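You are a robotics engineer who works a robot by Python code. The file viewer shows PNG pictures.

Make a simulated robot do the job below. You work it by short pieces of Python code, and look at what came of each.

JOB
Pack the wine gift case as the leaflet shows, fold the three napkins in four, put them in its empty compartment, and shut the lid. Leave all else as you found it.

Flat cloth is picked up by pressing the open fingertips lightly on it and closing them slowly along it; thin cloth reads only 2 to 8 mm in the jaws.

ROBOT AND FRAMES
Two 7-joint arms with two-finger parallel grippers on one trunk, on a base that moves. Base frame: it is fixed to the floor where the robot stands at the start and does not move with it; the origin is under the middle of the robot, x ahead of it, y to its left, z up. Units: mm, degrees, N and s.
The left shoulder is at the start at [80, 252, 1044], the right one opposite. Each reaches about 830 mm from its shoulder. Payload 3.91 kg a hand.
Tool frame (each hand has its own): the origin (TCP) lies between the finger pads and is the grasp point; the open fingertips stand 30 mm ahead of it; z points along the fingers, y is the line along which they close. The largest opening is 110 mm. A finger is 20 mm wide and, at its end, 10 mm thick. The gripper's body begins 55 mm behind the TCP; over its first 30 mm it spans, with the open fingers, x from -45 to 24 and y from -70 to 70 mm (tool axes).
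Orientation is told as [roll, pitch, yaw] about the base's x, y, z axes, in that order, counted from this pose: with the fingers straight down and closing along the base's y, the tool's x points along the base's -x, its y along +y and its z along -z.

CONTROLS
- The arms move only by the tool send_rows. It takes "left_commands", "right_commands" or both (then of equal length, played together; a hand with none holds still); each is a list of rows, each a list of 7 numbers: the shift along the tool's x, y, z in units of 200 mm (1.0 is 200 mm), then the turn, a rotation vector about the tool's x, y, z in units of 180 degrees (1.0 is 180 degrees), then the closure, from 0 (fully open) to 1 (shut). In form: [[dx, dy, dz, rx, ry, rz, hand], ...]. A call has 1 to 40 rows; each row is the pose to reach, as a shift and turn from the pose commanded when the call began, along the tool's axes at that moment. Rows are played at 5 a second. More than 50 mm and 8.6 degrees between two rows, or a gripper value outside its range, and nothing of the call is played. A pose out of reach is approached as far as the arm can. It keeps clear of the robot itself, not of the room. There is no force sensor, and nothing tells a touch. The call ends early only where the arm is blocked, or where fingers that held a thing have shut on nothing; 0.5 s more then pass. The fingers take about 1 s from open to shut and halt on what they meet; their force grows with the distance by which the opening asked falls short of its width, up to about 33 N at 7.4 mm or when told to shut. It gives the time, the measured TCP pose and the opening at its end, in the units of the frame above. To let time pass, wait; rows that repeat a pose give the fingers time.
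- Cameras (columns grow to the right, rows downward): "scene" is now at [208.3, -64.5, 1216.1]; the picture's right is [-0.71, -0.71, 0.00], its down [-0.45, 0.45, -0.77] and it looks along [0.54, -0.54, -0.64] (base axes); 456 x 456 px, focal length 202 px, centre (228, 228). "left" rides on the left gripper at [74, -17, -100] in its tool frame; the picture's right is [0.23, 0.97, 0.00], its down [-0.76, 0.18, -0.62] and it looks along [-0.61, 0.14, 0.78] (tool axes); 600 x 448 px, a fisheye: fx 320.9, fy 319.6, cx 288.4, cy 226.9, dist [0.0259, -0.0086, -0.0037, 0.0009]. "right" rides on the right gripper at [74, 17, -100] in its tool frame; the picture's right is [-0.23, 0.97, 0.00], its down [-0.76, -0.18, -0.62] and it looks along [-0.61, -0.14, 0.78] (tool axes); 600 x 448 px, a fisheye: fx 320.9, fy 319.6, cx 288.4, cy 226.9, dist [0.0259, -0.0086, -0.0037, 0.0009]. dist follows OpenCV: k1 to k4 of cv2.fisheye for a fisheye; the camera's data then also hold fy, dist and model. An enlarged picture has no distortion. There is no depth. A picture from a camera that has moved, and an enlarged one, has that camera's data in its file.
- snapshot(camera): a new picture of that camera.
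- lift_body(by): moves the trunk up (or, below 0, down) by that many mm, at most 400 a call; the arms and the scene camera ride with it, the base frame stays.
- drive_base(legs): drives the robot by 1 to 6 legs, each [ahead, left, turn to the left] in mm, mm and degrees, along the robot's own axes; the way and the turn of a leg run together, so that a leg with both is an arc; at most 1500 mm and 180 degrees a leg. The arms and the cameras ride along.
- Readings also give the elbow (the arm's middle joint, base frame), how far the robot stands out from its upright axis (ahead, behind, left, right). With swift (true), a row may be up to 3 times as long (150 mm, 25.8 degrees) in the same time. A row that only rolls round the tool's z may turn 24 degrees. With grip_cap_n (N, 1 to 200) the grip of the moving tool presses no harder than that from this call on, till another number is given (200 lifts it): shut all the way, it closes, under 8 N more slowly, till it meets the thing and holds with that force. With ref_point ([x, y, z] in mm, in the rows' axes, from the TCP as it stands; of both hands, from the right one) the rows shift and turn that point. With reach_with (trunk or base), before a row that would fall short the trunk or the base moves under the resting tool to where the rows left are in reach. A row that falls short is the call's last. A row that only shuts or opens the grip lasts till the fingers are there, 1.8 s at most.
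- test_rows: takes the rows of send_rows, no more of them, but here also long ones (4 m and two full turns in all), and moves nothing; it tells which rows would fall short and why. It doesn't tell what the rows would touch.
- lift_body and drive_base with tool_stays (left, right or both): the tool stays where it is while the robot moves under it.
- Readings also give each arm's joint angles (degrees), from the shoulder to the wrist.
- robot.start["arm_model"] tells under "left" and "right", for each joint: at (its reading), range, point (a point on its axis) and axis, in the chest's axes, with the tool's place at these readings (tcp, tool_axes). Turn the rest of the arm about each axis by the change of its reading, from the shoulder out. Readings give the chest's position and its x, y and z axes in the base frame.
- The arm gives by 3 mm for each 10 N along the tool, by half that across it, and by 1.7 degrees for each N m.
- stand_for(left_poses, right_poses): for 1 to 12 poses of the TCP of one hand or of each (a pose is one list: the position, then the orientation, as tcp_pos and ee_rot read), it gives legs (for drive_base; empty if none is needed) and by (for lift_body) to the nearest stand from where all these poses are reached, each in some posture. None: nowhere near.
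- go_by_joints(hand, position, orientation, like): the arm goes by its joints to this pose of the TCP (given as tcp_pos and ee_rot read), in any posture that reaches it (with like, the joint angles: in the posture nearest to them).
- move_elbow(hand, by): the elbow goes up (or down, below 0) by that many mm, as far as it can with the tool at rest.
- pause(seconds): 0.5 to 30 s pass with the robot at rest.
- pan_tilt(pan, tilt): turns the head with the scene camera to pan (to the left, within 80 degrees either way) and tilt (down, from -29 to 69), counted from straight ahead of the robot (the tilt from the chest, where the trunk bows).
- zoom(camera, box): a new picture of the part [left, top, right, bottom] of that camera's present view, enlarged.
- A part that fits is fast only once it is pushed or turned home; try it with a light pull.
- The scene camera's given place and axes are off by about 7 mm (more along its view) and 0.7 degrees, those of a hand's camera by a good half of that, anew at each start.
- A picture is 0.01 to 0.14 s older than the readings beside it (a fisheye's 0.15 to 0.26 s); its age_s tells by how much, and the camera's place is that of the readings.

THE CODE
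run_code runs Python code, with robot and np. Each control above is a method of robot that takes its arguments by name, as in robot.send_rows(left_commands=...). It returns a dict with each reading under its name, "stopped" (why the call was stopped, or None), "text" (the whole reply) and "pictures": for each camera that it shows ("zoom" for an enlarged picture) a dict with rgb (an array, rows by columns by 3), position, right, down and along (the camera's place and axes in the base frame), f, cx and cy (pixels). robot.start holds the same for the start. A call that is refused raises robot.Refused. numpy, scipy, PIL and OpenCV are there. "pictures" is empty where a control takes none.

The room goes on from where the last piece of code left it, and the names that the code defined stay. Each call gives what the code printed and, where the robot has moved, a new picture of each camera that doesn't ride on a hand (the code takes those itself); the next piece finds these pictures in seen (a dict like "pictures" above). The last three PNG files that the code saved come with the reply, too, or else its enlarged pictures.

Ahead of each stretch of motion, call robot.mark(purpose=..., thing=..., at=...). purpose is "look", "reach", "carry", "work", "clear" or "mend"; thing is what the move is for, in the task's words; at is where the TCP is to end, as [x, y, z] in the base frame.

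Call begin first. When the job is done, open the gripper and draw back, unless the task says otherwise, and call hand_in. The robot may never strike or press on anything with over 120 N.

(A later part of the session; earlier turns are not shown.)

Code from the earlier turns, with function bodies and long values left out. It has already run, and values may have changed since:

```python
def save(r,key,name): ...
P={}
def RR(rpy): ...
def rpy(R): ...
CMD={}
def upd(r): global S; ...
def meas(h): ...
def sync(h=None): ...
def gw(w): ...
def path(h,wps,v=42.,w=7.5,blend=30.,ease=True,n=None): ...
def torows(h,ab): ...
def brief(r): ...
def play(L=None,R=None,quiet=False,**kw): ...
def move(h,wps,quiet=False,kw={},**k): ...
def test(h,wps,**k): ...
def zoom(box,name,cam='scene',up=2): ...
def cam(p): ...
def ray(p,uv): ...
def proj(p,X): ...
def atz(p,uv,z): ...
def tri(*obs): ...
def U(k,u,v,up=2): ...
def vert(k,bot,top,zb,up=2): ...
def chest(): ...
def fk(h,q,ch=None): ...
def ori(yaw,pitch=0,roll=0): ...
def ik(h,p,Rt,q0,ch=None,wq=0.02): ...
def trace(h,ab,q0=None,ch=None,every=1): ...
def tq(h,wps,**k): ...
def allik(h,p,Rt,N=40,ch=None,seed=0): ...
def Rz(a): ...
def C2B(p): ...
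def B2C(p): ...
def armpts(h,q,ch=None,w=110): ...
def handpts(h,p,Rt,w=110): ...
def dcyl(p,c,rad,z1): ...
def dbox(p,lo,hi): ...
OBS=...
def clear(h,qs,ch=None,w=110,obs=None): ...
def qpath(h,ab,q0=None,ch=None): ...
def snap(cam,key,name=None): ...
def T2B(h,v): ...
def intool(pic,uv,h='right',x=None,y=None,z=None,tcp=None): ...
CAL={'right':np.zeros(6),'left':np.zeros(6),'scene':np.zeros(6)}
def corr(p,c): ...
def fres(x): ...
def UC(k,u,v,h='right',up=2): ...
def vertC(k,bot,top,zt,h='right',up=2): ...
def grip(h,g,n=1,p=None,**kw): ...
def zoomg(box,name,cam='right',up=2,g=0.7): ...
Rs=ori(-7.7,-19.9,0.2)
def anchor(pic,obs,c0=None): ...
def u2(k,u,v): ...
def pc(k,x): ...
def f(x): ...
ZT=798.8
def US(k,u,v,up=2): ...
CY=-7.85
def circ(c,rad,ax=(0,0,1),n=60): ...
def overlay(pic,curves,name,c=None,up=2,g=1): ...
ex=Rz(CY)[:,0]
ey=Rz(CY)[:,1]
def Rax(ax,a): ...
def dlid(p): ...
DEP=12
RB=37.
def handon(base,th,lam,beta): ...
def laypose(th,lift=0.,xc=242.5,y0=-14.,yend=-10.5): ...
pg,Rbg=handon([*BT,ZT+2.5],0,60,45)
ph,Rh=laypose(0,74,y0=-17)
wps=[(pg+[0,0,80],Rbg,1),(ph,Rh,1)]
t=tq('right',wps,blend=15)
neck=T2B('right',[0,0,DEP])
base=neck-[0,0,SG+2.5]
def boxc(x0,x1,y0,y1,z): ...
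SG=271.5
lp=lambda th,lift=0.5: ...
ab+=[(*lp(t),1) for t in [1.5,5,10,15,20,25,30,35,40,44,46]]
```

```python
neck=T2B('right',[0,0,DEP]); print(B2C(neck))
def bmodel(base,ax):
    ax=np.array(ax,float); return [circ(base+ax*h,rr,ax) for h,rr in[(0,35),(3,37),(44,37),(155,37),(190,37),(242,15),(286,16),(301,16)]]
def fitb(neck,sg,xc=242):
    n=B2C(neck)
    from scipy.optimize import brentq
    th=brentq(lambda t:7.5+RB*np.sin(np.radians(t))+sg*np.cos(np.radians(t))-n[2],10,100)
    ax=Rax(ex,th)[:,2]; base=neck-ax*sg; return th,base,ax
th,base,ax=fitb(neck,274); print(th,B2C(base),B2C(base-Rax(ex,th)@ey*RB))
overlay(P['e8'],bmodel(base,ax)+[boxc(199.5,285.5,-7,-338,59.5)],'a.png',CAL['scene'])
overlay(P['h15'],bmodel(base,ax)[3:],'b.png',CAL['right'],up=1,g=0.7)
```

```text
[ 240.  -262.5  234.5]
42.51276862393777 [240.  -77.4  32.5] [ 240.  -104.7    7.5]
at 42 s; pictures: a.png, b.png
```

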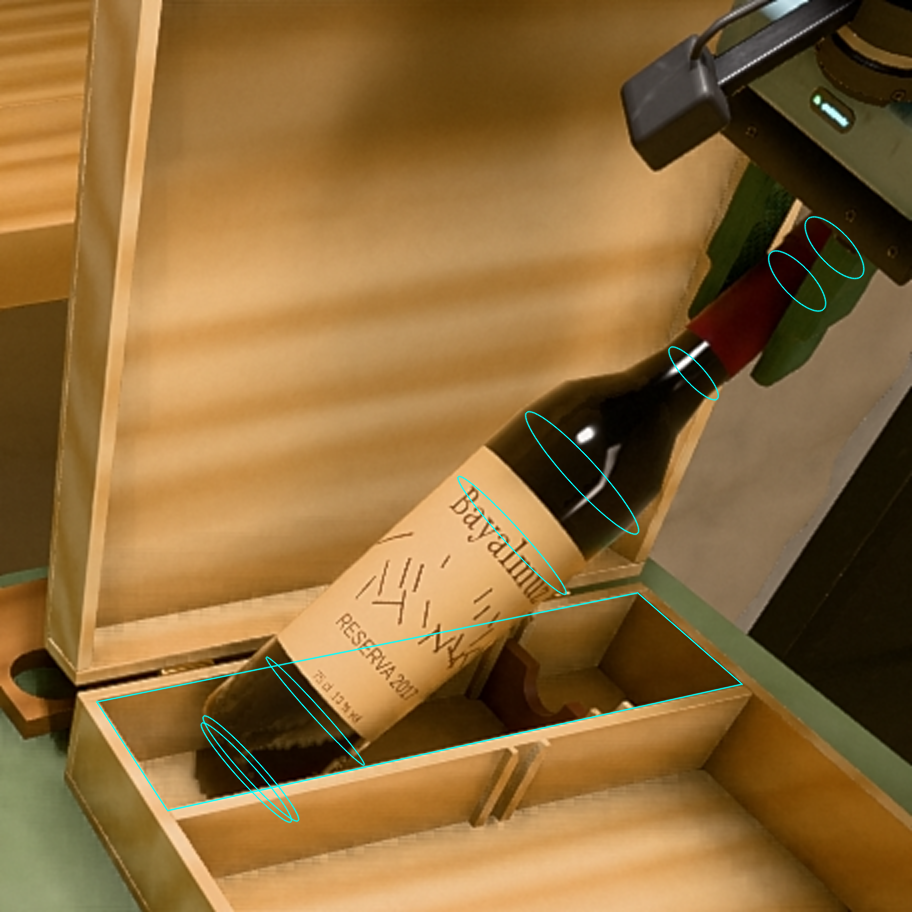

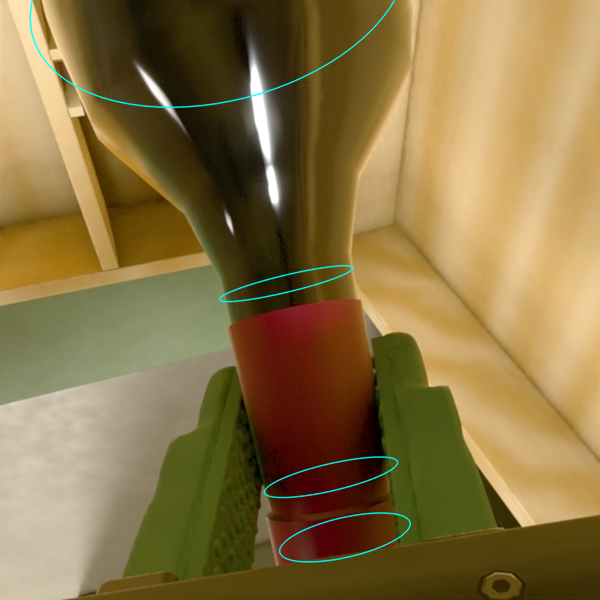

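```python
SG=271
def lp2(th,yc=None,lift=0.):
    if yc is None:
        s=np.clip((th-56)/(78-56),0,1); s=s*s*(3-2*s)
        yc=-110*(1-s)+(-13-2*RB*np.cos(np.radians(th)))*s
    E=C2B([242.3,yc,8+lift]); base=E+Rax(ex,th)@ey*RB
    return handon(base,th,np.interp(th,[0,60,90],[28,14,12]),np.interp(th,[0,10,90],[45,43,-3])+np.interp(th,[42,60],[-2,0]))
ab=[(*lp2(t),1) for t in [43.5,47,51,55,58,61,63.5,66,68.5,71,74,77,80]]
for a in ab: print(B2C(a[0]),rpy(a[1]))
clear('right',qpath('right',ab),w=30,obs=['lid'])
t=robot.test_rows(right_commands=torows('right',ab))['text']; print(t)
if 'every row' in t:
    r=play(R=ab)
    P['e9']=zoom([250,70,400,220],'a.png')
    P['h16']=zoomg([130,0,430,300],'b.png',up=1)
```

```text
[ 238.9 -265.1  240.6] [ 13.5 -25.4 -90.6]
[ 239.  -278.7  230.6] [ 13.5 -23.4 -91.5]
[ 239.1 -293.4  218.2] [ 13.4 -21.2 -92.5]
[ 239.3 -307.2  204.8] [ 13.1 -18.9 -93.3]
[ 239.4 -315.6  194.2] [ 12.8 -17.2 -93.9]
[ 239.5 -318.   183. ] [ 12.6 -15.7 -94.5]
[ 239.5 -316.   173.4] [ 12.7 -14.6 -94.9]
[ 239.5 -311.   163.4] [ 12.8 -13.5 -95.3]
[ 239.5 -304.1  153.2] [ 12.8 -12.4 -95.6]
[ 239.6 -296.5  142.7] [ 12.8 -11.3 -96. ]
[ 239.6 -288.4  129.8] [ 12.7 -10.  -96.4]
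[ 239.6 -284.1  116.6] [ 12.7  -8.6 -96.8]
[ 239.7 -284.8  103.1] [ 12.6  -7.3 -97.2]
{'lid': (22, 'body', 7)}
every row is in reach
t=45.2 stopped=None
 left: [ 580.2  379.4 1100.1] [0.  0.  0.2] w=110.0 q=[ 129.    72.4  -71.3  115.   106.5 -114.6   46.8] elb=[ 370.   561.  1154.9]
 right: [ 720.3 -636.3  905. ] [ 12.8  -6.9 -97.6] w=27.7 q=[ 123.9   72.  -104.2   68.9   86.7  -70.3   95.2] elb=[ 379.  -558.9 1126.9]
off cmd right [-0.8 -0.4  3.1]
at 45 s; pictures: scene, a.png, b.png
```

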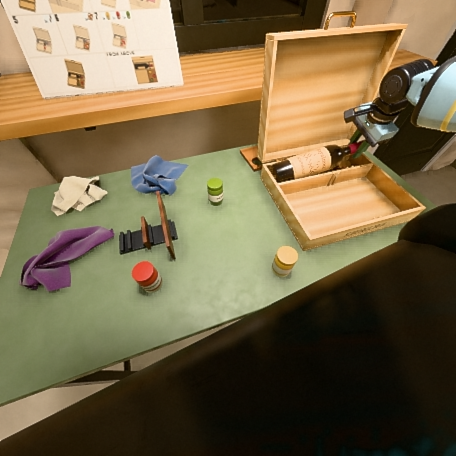

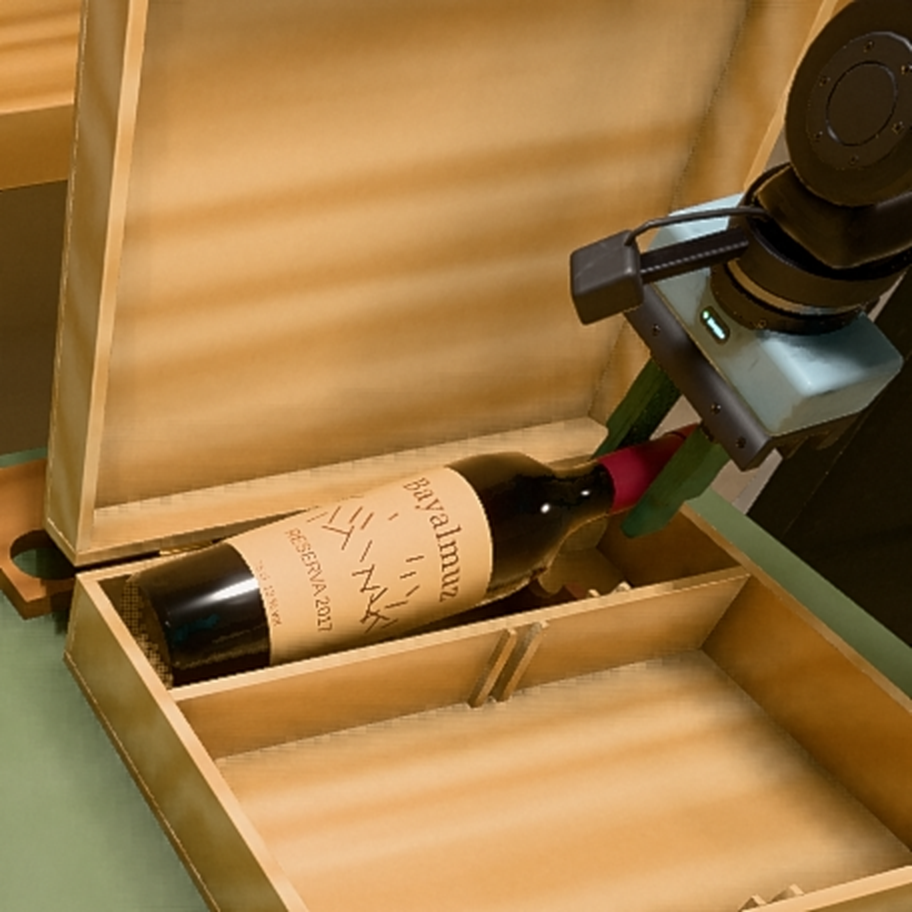

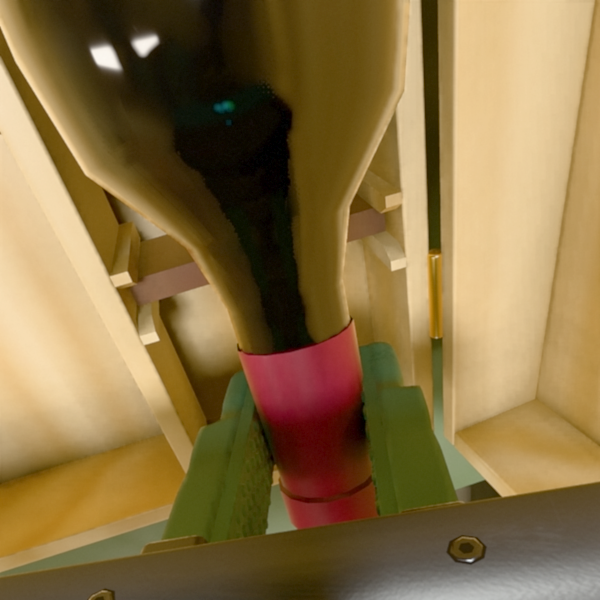

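```python
def bywidth(pic_uv1,pic_uv2,D):
    o,d1=ray(*pic_uv1); _,d2=ray(*pic_uv2); a=np.arccos(d1@d2); dm=(d1+d2)/np.linalg.norm(d1+d2); return o+dm*D/2/np.sin(a/2)
p,Rt=meas('right')
c=bywidth(UC('h16',238,349,up=1),UC('h16',354,318,up=1),30); print('capsule edge',B2C(c),Rt.T@(c-p))
c0=bywidth(UC('h14',231,215,up=1),UC('h14',365,194,up=1),30); pp_,Rt_=P['h14']['tcp']; print('before',Rt_.T@(c0-pp_),c0)
c=bywidth(UC('h16',85,175,up=1),UC('h16',404,90,up=1),74); print('shoulder',B2C(c))
for k,uv in dict(rib1=(128,272),rib2=(156,332),rib3=(388,200),rib4=(391,262)).items(): print(k,B2C(atz(*UC('h16',*uv,up=1),858.5)))
print('walls',[B2C(atz(*UC('h16',*uv,up=1),858.5)) for uv in[(190,456),(409,330),(15,90)]])
print('TCP',B2C(p),B2C(T2B('right',[0,0,12])))
```

```text
capsule edge [ 241.7 -261.4   91.4] [25.5  0.2 12.2]
before [19.8 -0.  31.5] [ 754.9 -406.3 1124.8]
shoulder [ 243.5 -222.2   66.2]
rib1 [ 204.  -246.5   59.7]
rib2 [ 203.9 -264.9   59.7]
rib3 [ 279.  -247.7   59.7]
rib4 [ 278.3 -265.2   59.7]
walls [array([ 195.5, -313.8,   59.7]), array([ 282.6, -290.1,   59.7]), array([ 198.9, -205. ,   59.7])]
TCP [ 238.9 -285.3  106.2] [ 241.6 -286.7   94.6]
at 45 s; pictures: none, as the robot has not moved
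```

```python
def neckpose(n,lam,pit):
    Rh=Rax(ex,90)@ori(CY-90+lam,-(90-pit)); return C2B(n)-Rh[:,2]*DEP,Rh
a=neckpose([241.6,-281.5,68],12,-1); b=neckpose([241.3,-279.5,46.5],11,-3)
r=move('right',[(*a,1),(*b,1)],v=10,blend=8)
P['e10']=zoom([250,90,400,240],'a.png')
P['h17']=zoomg([130,0,430,300],'b.png',up=1)
print(B2C(T2B('right',[0,0,12])))
```

```text
t=46.9 stopped=None
 left: [ 580.1  379.4 1100.1] [0.  0.  0.2] w=110.0 q=[ 129.1   72.4  -71.3  115.   106.5 -114.6   46.8] elb=[ 369.9  561.  1153.9]
 right: [ 720.6 -630.   860.9] [ 11.6  -2.1 -99.1] w=27.7 q=[ 119.6   69.9 -106.7   64.6   94.2  -65.    93.6] elb=[ 388.9 -554.1 1116.1]
off cmd right [-0.7 -0.1  3.8]
[ 240.8 -279.5   50.4]
at 47 s; pictures: scene, a.png, b.png
```

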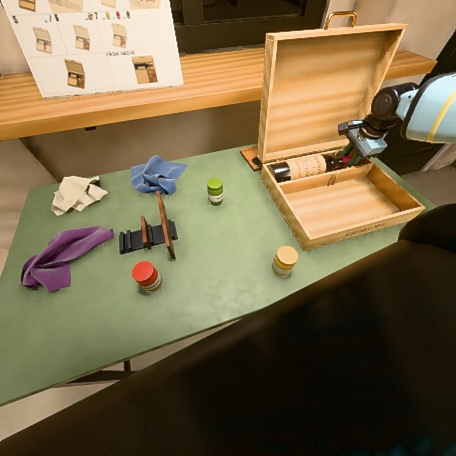

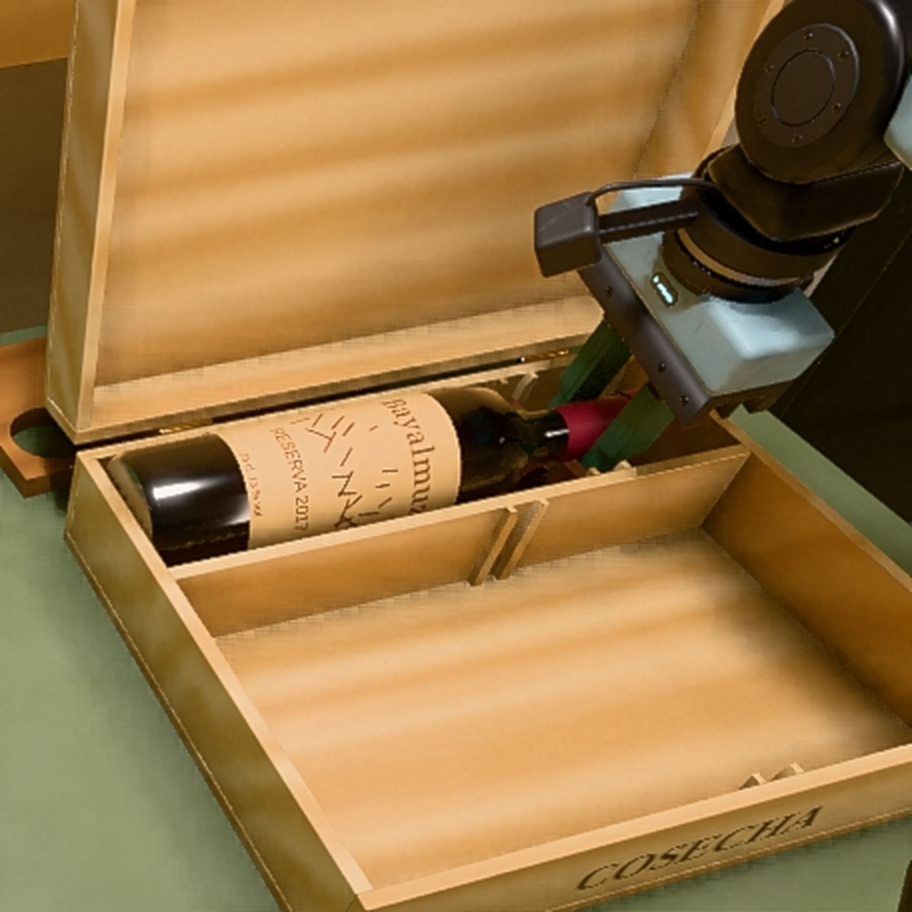

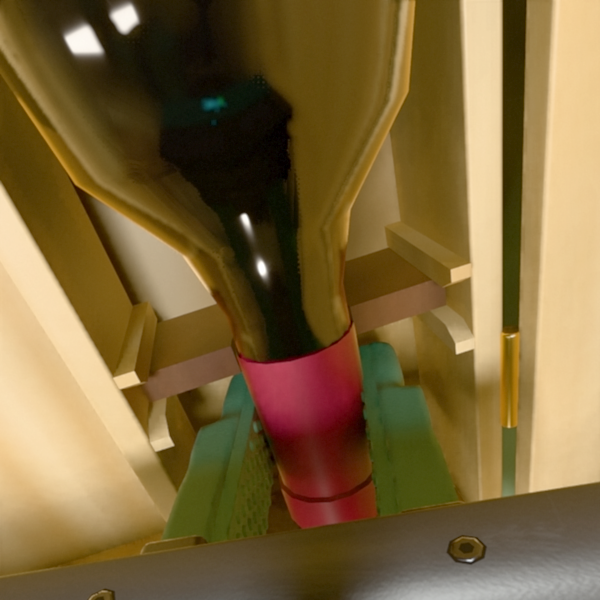

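```python
c=bywidth(UC('h17',232,344,up=1),UC('h17',353,320,up=1),30); print('capsule edge',B2C(c))
c=bywidth(UC('h17',75,186,up=1),UC('h17',410,88,up=1),74); print('shoulder',B2C(c))
for z in(858.5,861):
  for k,uv in dict(rib1=(127,381),rib2=(161,436),rib3=(461,273),rib4=(464,345)).items(): print(z,k,B2C(atz(*UC('h17',*uv,up=1),z)))
for z in (842,845): print('cradle top',[B2C(atz(*UC('h17',*uv,up=1),z)) for uv in[(143,377),(152,402),(436,285),(445,304),(231,346),(351,306)]])
```

```text
capsule edge [ 240.7 -252.1   52. ]
shoulder [ 242.7 -212.9   34.8]
858.5 rib1 [ 201.3 -247.7   59.7]
858.5 rib2 [ 201.8 -263.9   59.7]
858.5 rib3 [ 281.  -247.6   59.7]
858.5 rib4 [ 280.8 -265.9   59.7]
861 rib1 [ 202.1 -246.6   62.2]
861 rib2 [ 202.6 -262.5   62.2]
861 rib3 [ 279.9 -246.5   62.2]
861 rib4 [ 279.8 -264.4   62.2]
cradle top [array([ 200.2, -255.1,   43.2]), array([ 199.1, -262.7,   43.2]), array([ 281. , -255.8,   43.2]), array([ 283.1, -261.7,   43.2]), array([ 224.6, -254.4,   43.2]), array([ 257.7, -254.1,   43.2])]
cradle top [array([ 201. , -253.8,   46.2]), array([ 200. , -261.2,   46.2]), array([ 279.9, -254.4,   46.2]), array([ 282. , -260.3,   46.2]), array([ 224.9, -253.1,   46.2]), array([ 257.2, -252.8,   46.2])]
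at 47 s; pictures: none, as the robot has not moved
```

```python
c=CMD['right']; p=c['p']+[0,0,-6]
r=play(R=[(c['p']+[0,0,-3],c['R'],1),(p,c['R'],1)])
print(B2C(T2B('right',[0,0,12])))
```

```text
t=47.6 stopped=None
 left: [ 580.1  379.5 1100.1] [0.  0.  0.2] w=110.0 q=[ 129.1   72.4  -71.3  115.   106.5 -114.6   46.8] elb=[ 369.9  561.  1153.9]
 right: [ 721.4 -629.8  855.4] [ 11.5  -2.3 -99.1] w=27.7 q=[ 118.8   69.5 -106.7   64.1   94.3  -64.4   93.6] elb=[ 392.  -552.9 1114. ]
off cmd right [0.1 0.1 4.3]
[ 241.5 -279.3   44.9]
at 48 s; pictures: scene
```

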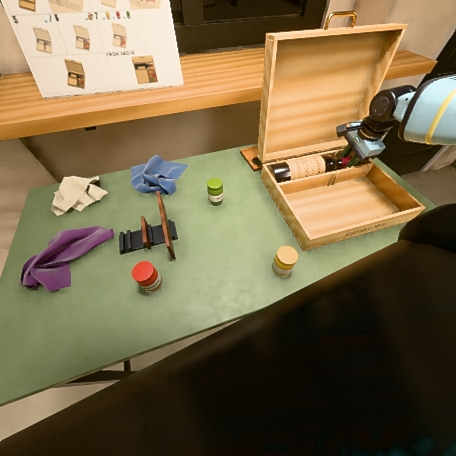

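```python
del OBS['bottle']
c=CMD['right']; p=c['p']; Rh=c['R']
up=p-Rh[:,2]*75
Rg=ori(-6.4,-20)
wps=[(up,Rh,gw(40)),([660,-480,990],ori(-60,-10),gw(40)),([640,-200,990],ori(-15,-18),gw(36)),([725,28,930],Rg,gw(32)),([743,30.5,885],Rg,gw(32))]
clear('right',qpath('right',path('right',wps,blend=40))[3:],w=40); t=tq('right',wps,blend=40); print(t)
if 'every row' in t:
    robot.mark(purpose='clear',thing='wine bottle',at=list(up))
    grip('right',gw(38),quiet=True)
    robot.mark(purpose='reach',thing='neck yoke in the rack',at=[749,29,856])
    r=move('right',wps,blend=40)
    P['h18']=zoomg([190,50,390,250],'a.png',g=0.55)
```

```text
{'lid': (76, 'finger', 0), 'case': (48, 'finger', 0), 'yellow': (135, 'finger', 10), 'red': (54, 'cam', 19), 'green': (110, 'finger', 14), 'table': (55, 'finger', 19)}
every row is in reach
t=54.1 stopped=None
 left: [ 580.2  380.1 1100. ] [0.  0.  0.1] w=110.0 q=[ 126.7   72.2  -68.5  115.   106.1 -115.4   47. ] elb=[ 372.1  561.1 1150.9]
 right: [742.3  31.1 885.5] [ -0.2 -20.   -6.1] w=31.6 q=[ 120.8    4.3 -103.5   82.2   74.   -75.9   88.1] elb=[ 581.8 -247.2 1130. ]
at 54 s; pictures: scene, a.png
```

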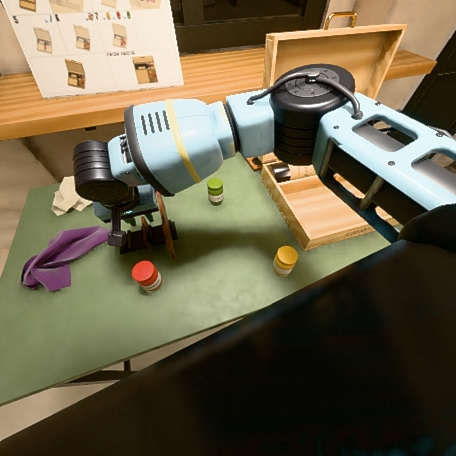

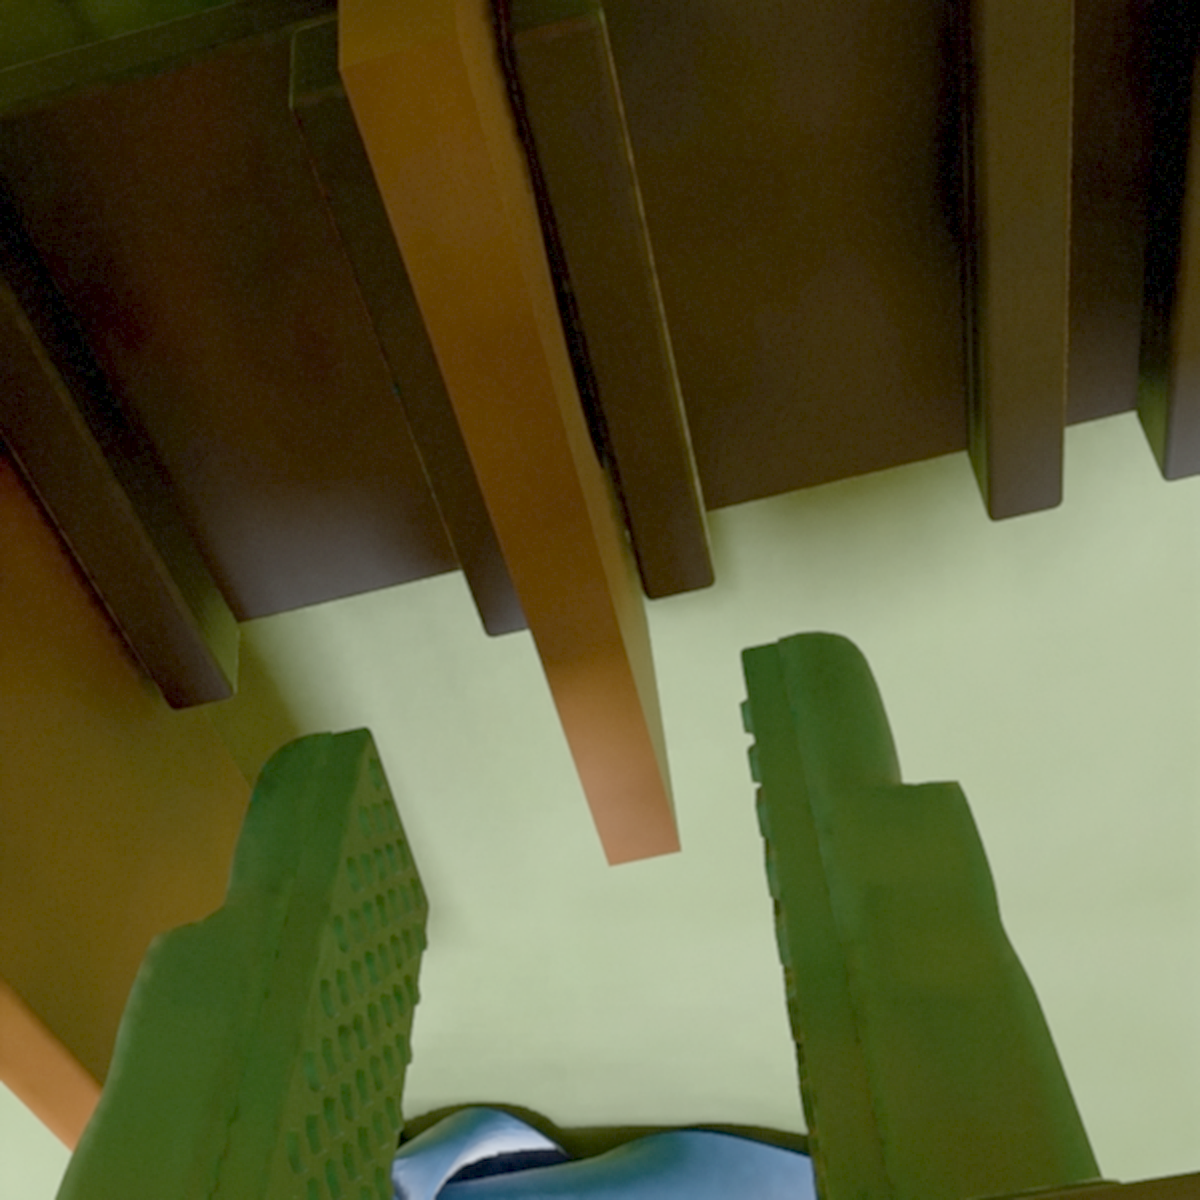

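```python
A=[atz(*UC('h18',*uv),844) for uv in[(339,69),(459,41),(610,866),(681,850)]]; print(A,np.linalg.norm(A[0]-A[2]))
n=(A[0]+A[1])/2; f_=(A[2]+A[3])/2; d=f_-n; yw=np.degrees(np.arctan2(d[1],d[0])); print((n+f_)/2,yw)
# the cradle had middle (744,87.2) at this height and was gripped at (755.4,85.8,854)
mid=(n+f_)/2; pgk=np.array([mid[0],mid[1],855.5])+Rz(yw)@[11.5,0,0]; print(pgk)
Rg=ori(yw,-20)
if abs(yw+6.4)<2 and np.linalg.norm(pgk-[749,29,856])<6:
    ab=path('right',[(pgk,Rg,gw(24))],v=18)+[(pgk,Rg,1)]
    r=play(R=ab); G_yk=meas('right')
    P['h19']=zoomg([190,20,390,220],'a.png',up=1)
```

```text
[array([694.3,  33.5, 844. ]), array([695.4,  41.5, 844. ]), array([781.,  25., 844.]), array([781.5,  32.9, 844. ])] 87.14612793251914
[738.   33.2 844. ] -5.657053987800748
[749.5  32.1 855.5]
t=55.6 stopped=None
 left: [ 580.2  380.1 1099.9] [0.  0.  0.2] w=110.0 q=[ 126.8   72.2  -68.5  115.   106.2 -115.4   47.1] elb=[ 372.1  561.1 1150.9]
 right: [749.5  32.4 856. ] [ -0.3 -20.   -5.5] w=7.1 q=[ 118.5    3.  -105.8   78.9   72.7  -72.7   87. ] elb=[ 582.  -240.  1115.1]
at 56 s; pictures: scene, a.png
```

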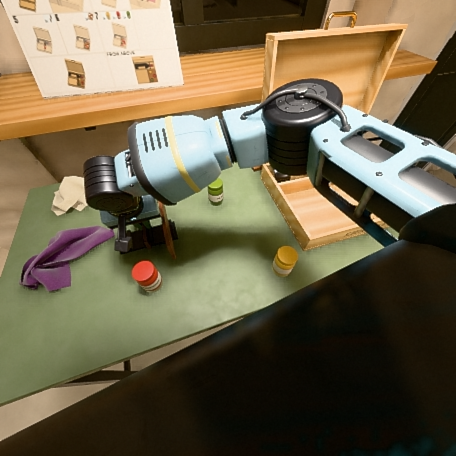

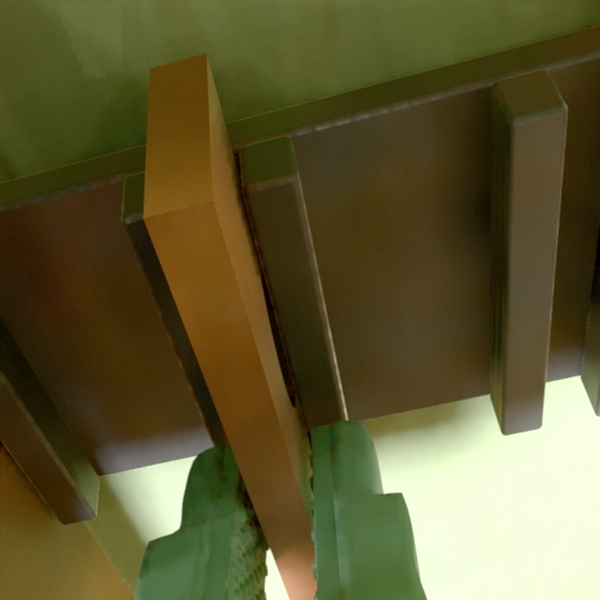

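```python
pS=np.array([738.9,-612.9,909.5])
wps=[(pgk+[0,0,90],Rg,1),([690,-100,985],ori(-7,-20),1),([680,-450,980],Rs,1),(pS+[-2,0,45],Rs,1),(pS,Rs,1)]
clear('right',qpath('right',path('right',wps,blend=35))[3:],w=8); t=tq('right',wps,blend=35); print(t)
if 'every row' in t:
    robot.mark(purpose='carry',thing='neck yoke',at=[739,-613,891])
    r=move('right',wps,blend=35)
    P['h20']=zoomg([190,0,390,200],'a.png')
    P['e11']=zoom([322,130,378,186],'b.png')
```

```text
{'lid': (31, 'finger', 17), 'case': (19, 'finger', 17), 'yellow': (156, 'cam', 7), 'red': (128, 'cam', 0), 'green': (101, 'finger', 5), 'table': (79, 'finger', 17)}
every row is in reach
t=60.2 stopped=None
 left: [ 580.3  380.  1100.1] [0.  0.  0.2] w=110.0 q=[ 127.    72.1  -68.5  114.9  106.3 -115.5   47.1] elb=[ 372.3  559.9 1150. ]
 right: [ 739.6 -613.3  911.5] [  0.2 -19.9  -7.6] w=7.1 q=[ 126.7   73.2 -107.1   71.2   93.6  -62.3    5.5] elb=[ 372.  -562.  1128.9]
at 60 s; pictures: scene, a.png, b.png
```

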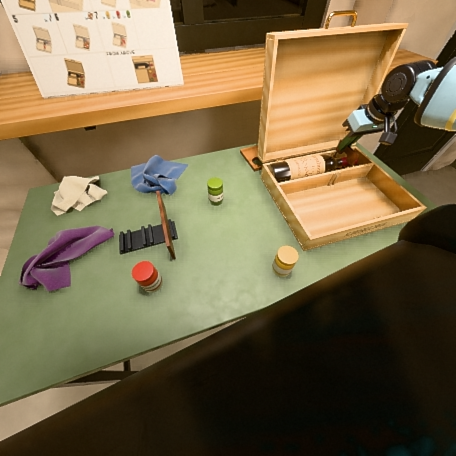

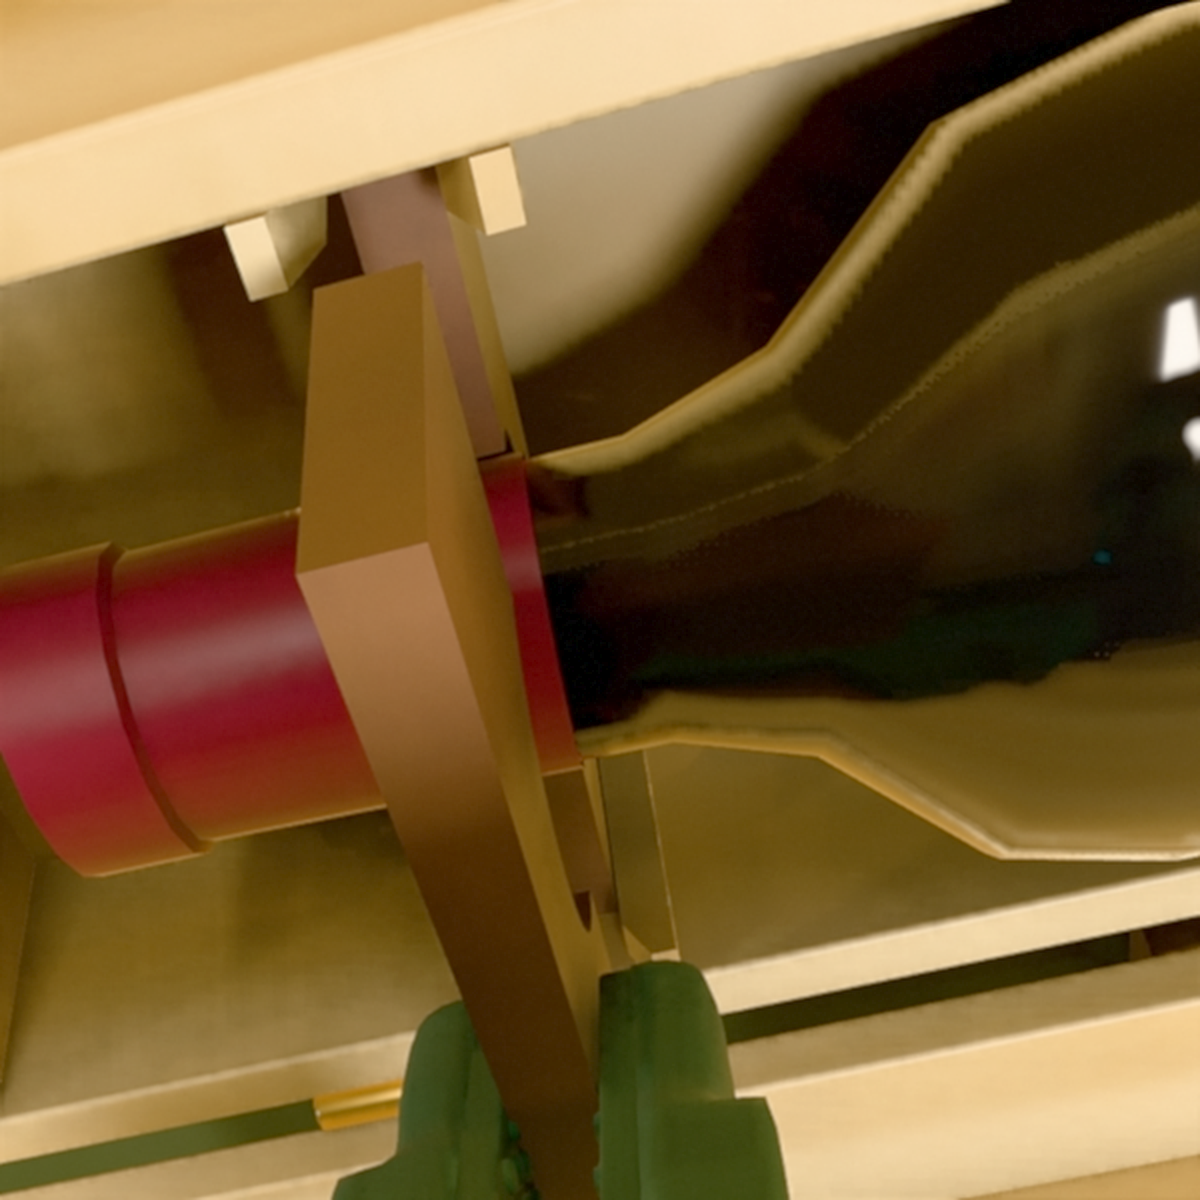

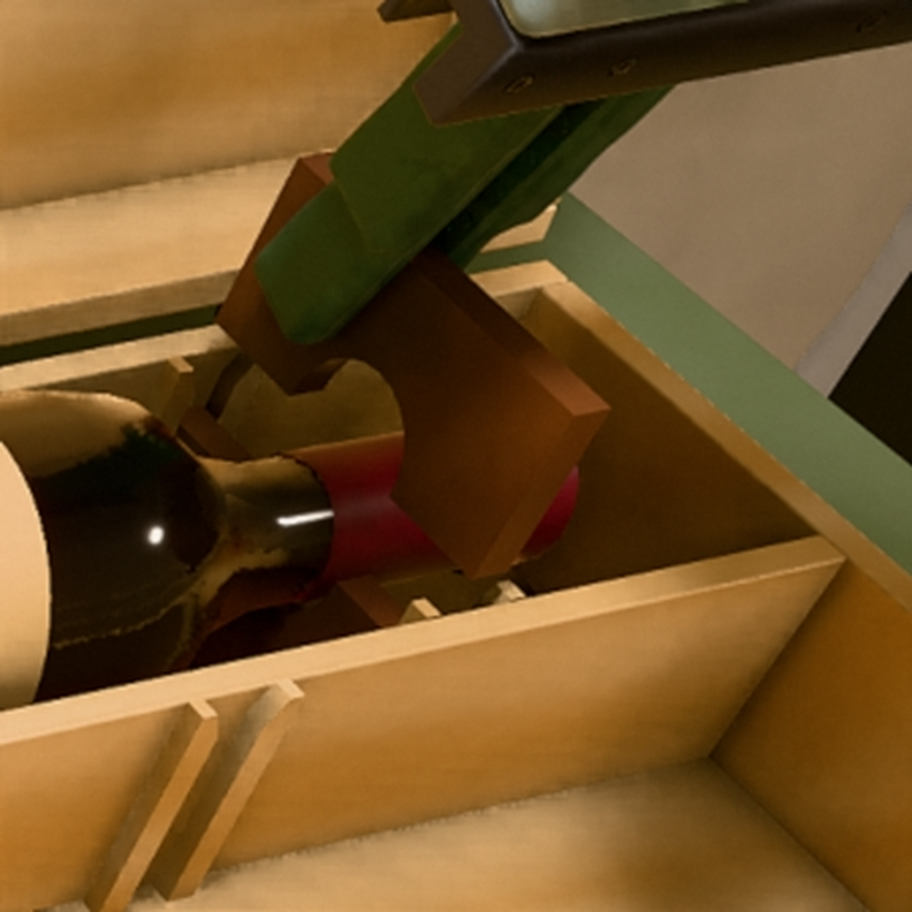

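```python
def entry(k,n1,n2,bl,br,zb,up=2,zw=858.7):
    n=(atz(*UC(k,*n1,up=up),zw)+atz(*UC(k,*n2,up=up),zw))/2; b=(atz(*UC(k,*bl,up=up),zb)+atz(*UC(k,*br,up=up),zb))/2
    print(k,'slot',n,'board',b,'offset',Rz(CY).T@(b-n)); return Rz(CY).T@(b-n)
entry('h9',(246,221),(468,157),(311,299),(418,269),904.9-44.3)
entry('h10',(127,158),(237,127),(155.5,149.5),(209,135),898.1-44.3,up=1)
entry('h20',(263,216),(468,157),(314,289),(422,262),911.5-46)
```

```text
h9 slot [ 683.  -604.4  858.7] board [ 687.7 -606.1  860.6] offset [ 4.8 -1.   1.9]
h10 slot [ 682.5 -604.5  858.7] board [ 684.4 -605.4  853.8] offset [ 2.  -0.6 -4.9]
h20 slot [ 681.9 -604.4  858.7] board [ 684.5 -605.4  865.5] offset [ 2.7 -0.7  6.8]
at 60 s; pictures: none, as the robot has not moved
```

```python
p=CMD['right']['p']-0.7*ex+0.4*ey
r=play(R=[(p+[0,0,-dz],Rs,1) for dz in(2,5,9,14,19,23,25)])
P['h21']=zoomg([190,0,390,200],'a.png',up=1)
P['e12']=zoom([322,130,378,186],'b.png')
```

```text
t=61.8 stopped=None
 left: [ 580.   380.6 1099.8] [-0.1  0.   0.2] w=110.0 q=[ 127.    72.1  -68.5  114.9  106.2 -115.5   47.1] elb=[ 372.   560.9 1150. ]
 right: [ 739.7 -612.1  890.8] [  0.2 -20.   -7.6] w=7.1 q=[ 123.7   72.7 -107.1   70.8   93.9  -59.4    5.5] elb=[ 375.1 -561.1 1122.9]
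off cmd right [1.4 0.3 6.3]
at 62 s; pictures: scene, a.png, b.png
```

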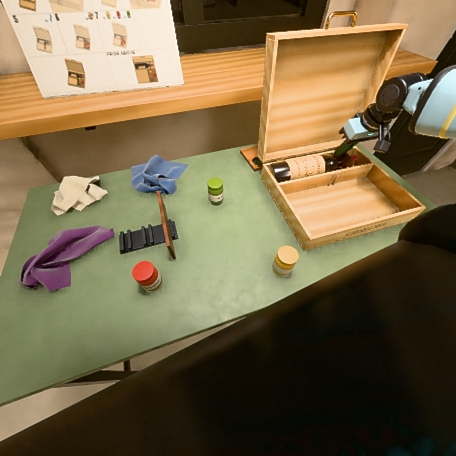

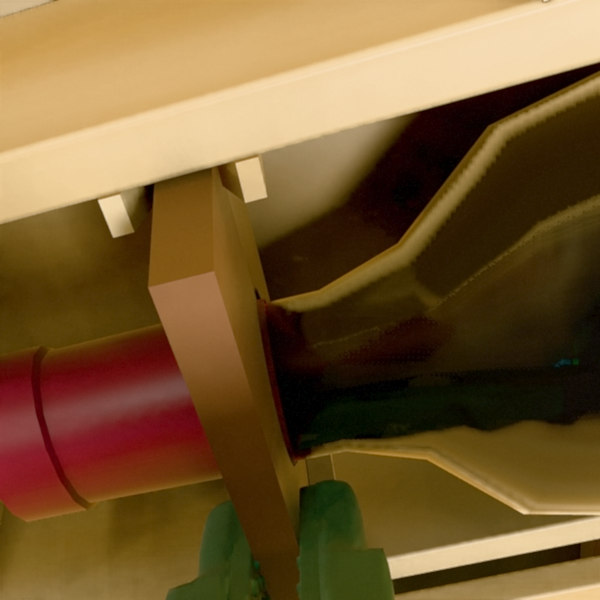

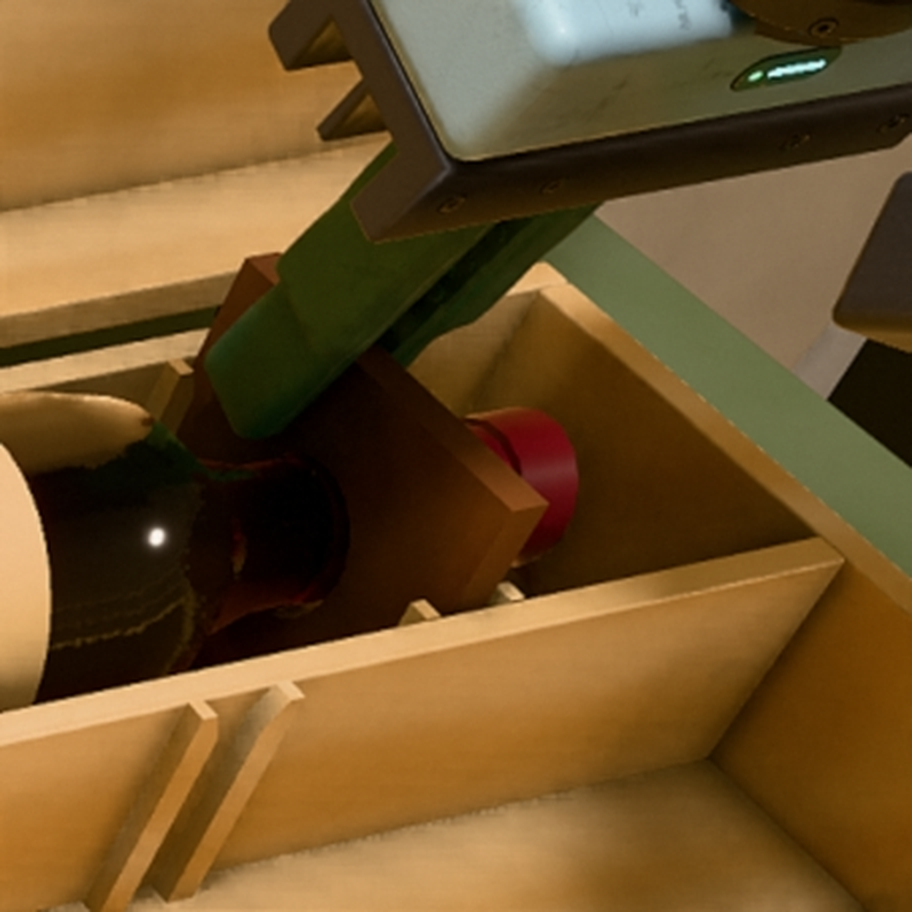

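```python
c=CMD['right']; p=c['p']
Rg=ori(-6.0,-5)
wps=[(p+[-4,0,65],Rs,gw(30)),([670,-430,985],ori(-7,-14),gw(32)),([680,-60,965],Rg,gw(34)),([693,-17,918],Rg,gw(34))]
t=tq('right',wps,blend=40); print(t)
if 'every row' in t:
    robot.mark(purpose='clear',thing='neck yoke',at=list(p+[0,0,65]))
    grip('right',gw(24),p=p+[1,0,5],quiet=True)
    robot.mark(purpose='reach',thing='divider in the rack',at=[694,-17,877])
    r=move('right',wps,blend=40)
    P['h22']=zoomg([160,0,420,260],'a.png',g=0.55)
```

```text
every row is in reach
t=66.7 stopped=None
 left: [ 580.   380.1 1100.9] [-0.1  0.   0.2] w=110.0 q=[ 126.8   72.2  -68.6  115.   106.2 -115.4   47.1] elb=[ 371.9  561.1 1151. ]
 right: [692.8 -16.8 918.8] [-0.1 -5.1 -5.8] w=33.0 q=[ 125.5   13.8 -101.6   91.5   91.9  -79.5   83.2] elb=[ 576.2 -302.1 1158. ]
at 67 s; pictures: scene, a.png
```

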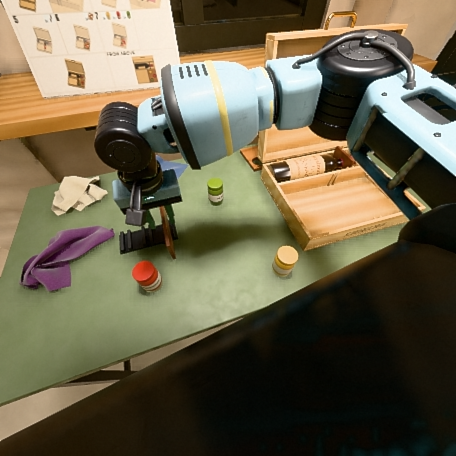

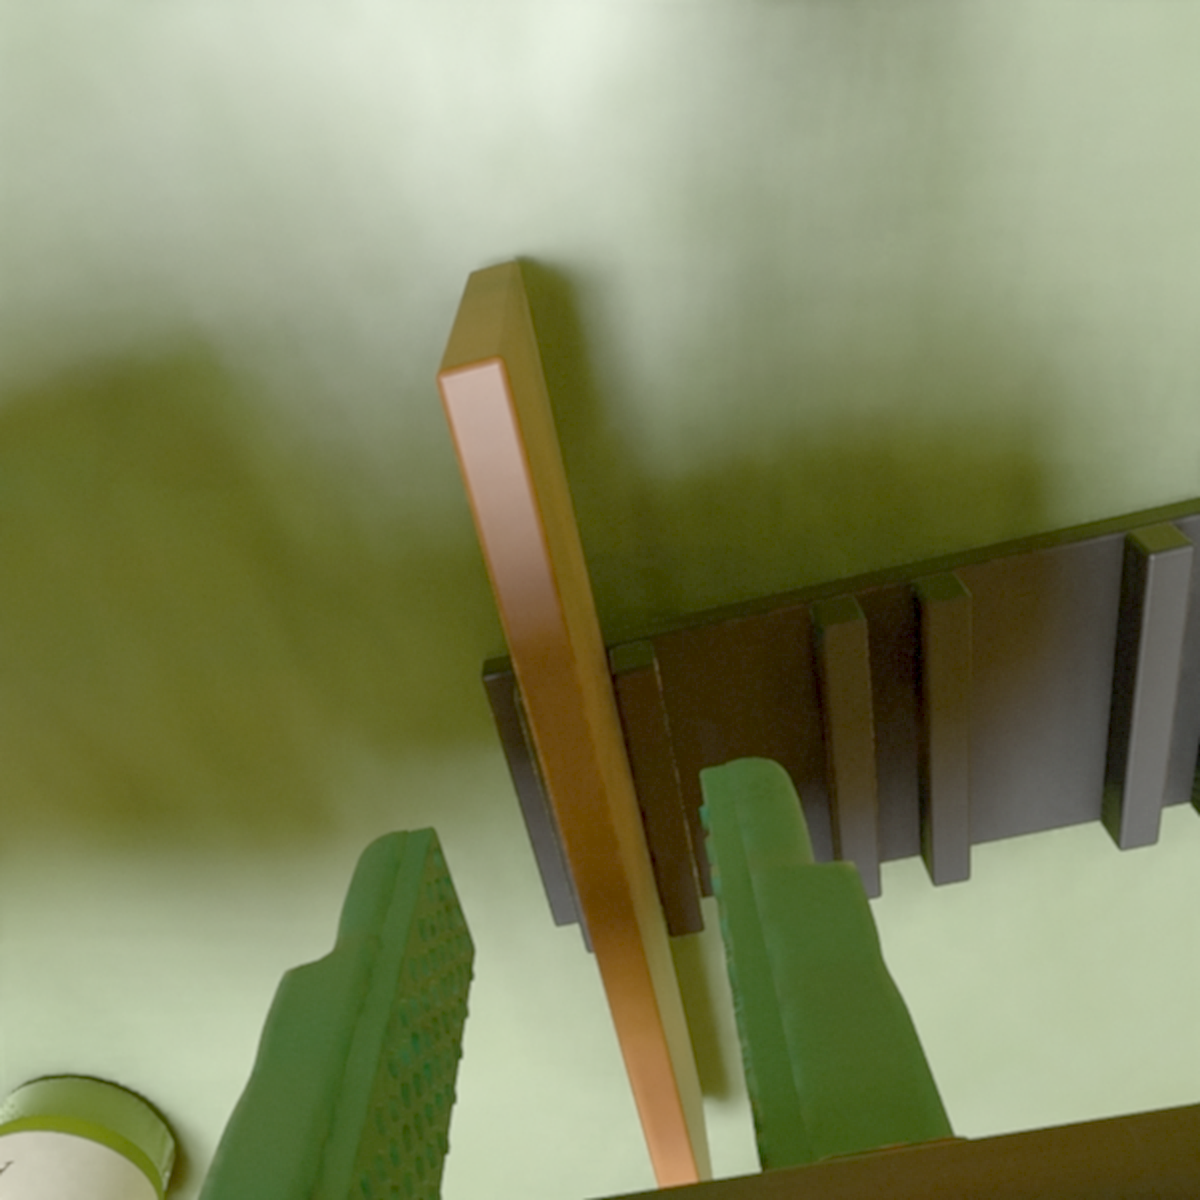

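```python
A=[atz(*UC('h22',*uv),873.5) for uv in[(437,374),(501,357),(655,1189),(699,1183)]]; print(A,np.linalg.norm(A[0]-A[1]),np.linalg.norm(A[2]-A[3]))
print(vertC('h22',(472,272),(437,374),873.5))
n=(A[0]+A[1])/2; f_=(A[2]+A[3])/2; d=f_-n; yw=np.degrees(np.arctan2(d[1],d[0])); print(n,yw)
pgd=np.array([n[0],n[1],877])+Rz(yw)@[56,0,0]; print(pgd)
Rg=ori(yw,-5)
if abs(yw+6.2)<2 and np.linalg.norm(pgd-[694,-17,877])<7:
    ab=path('right',[(pgd,Rg,gw(24))],v=20)+[(pgd,Rg,1)]
    r=play(R=ab); G_dv=meas('right')
    P['h23']=zoomg([160,0,420,260],'a.png',up=1)
    Rd=ori(-7.7,-5); pD=C2B([7.4+1+56,-201.7,0]); pD[2]=877+52+9; print(pD)
    wps=[(pgd+[0,0,95],Rg,1),([650,-200,990],ori(-7,-5),1),(pD+[10,60,45],Rd,1),(pD+[0,0,25],Rd,1),(pD,Rd,1)]
    t=tq('right',wps,blend=35); print(t)
    if 'every row' in t and 6<r['right_grip_width']<9:
        robot.mark(purpose='carry',thing='divider',at=[pD[0],pD[1],877])
        r=move('right',wps,blend=35)
        P['h24']=zoomg([160,0,380,220],'b.png')
        P['e13']=zoom([310,140,400,230],'c.png')
```

```text
[array([639.5, -14.6, 873.5]), array([640.3,  -7.4, 873.5]), array([779.3, -30.5, 873.5]), array([780.5, -22.1, 873.5])] 7.249785453237124 8.482520670211585
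(array([639.9, -14.1, 814.4]), array([639.5, -14.6, 873.5]))
[639.9 -11.  873.5] -6.246279802610028
[695.6 -17.1 877. ]
t=68.3 stopped=None
 left: [ 580.   380.  1099.9] [0.  0.  0.2] w=110.0 q=[ 126.7   72.2  -68.6  115.   106.1 -115.3   47. ] elb=[ 371.9  561.1 1151. ]
 right: [695.5 -16.8 877.7] [-0.2 -5.1 -6.3] w=7.4 q=[ 121.5   13.2 -103.6   90.1   88.1  -76.8   83.7] elb=[ 578.1 -299.  1132.9]
[ 558.8 -529.6  938. ]
every row is in reach
t=72.3 stopped=None
 left: [ 580.1  380.  1099.9] [0.  0.  0.2] w=110.0 q=[ 128.3   72.3  -70.3  115.   106.4 -114.9   46.9] elb=[ 371.1  561.  1153. ]
 right: [ 559.4 -530.3  938.7] [ 0.  -5.2 -7.7] w=7.3 q=[130.1  96.8 -99.5 113.   87.5 -88.   24.1] elb=[ 239.1 -585.9 1114.1]
at 72 s; pictures: scene, a.png, b.png, c.png
```

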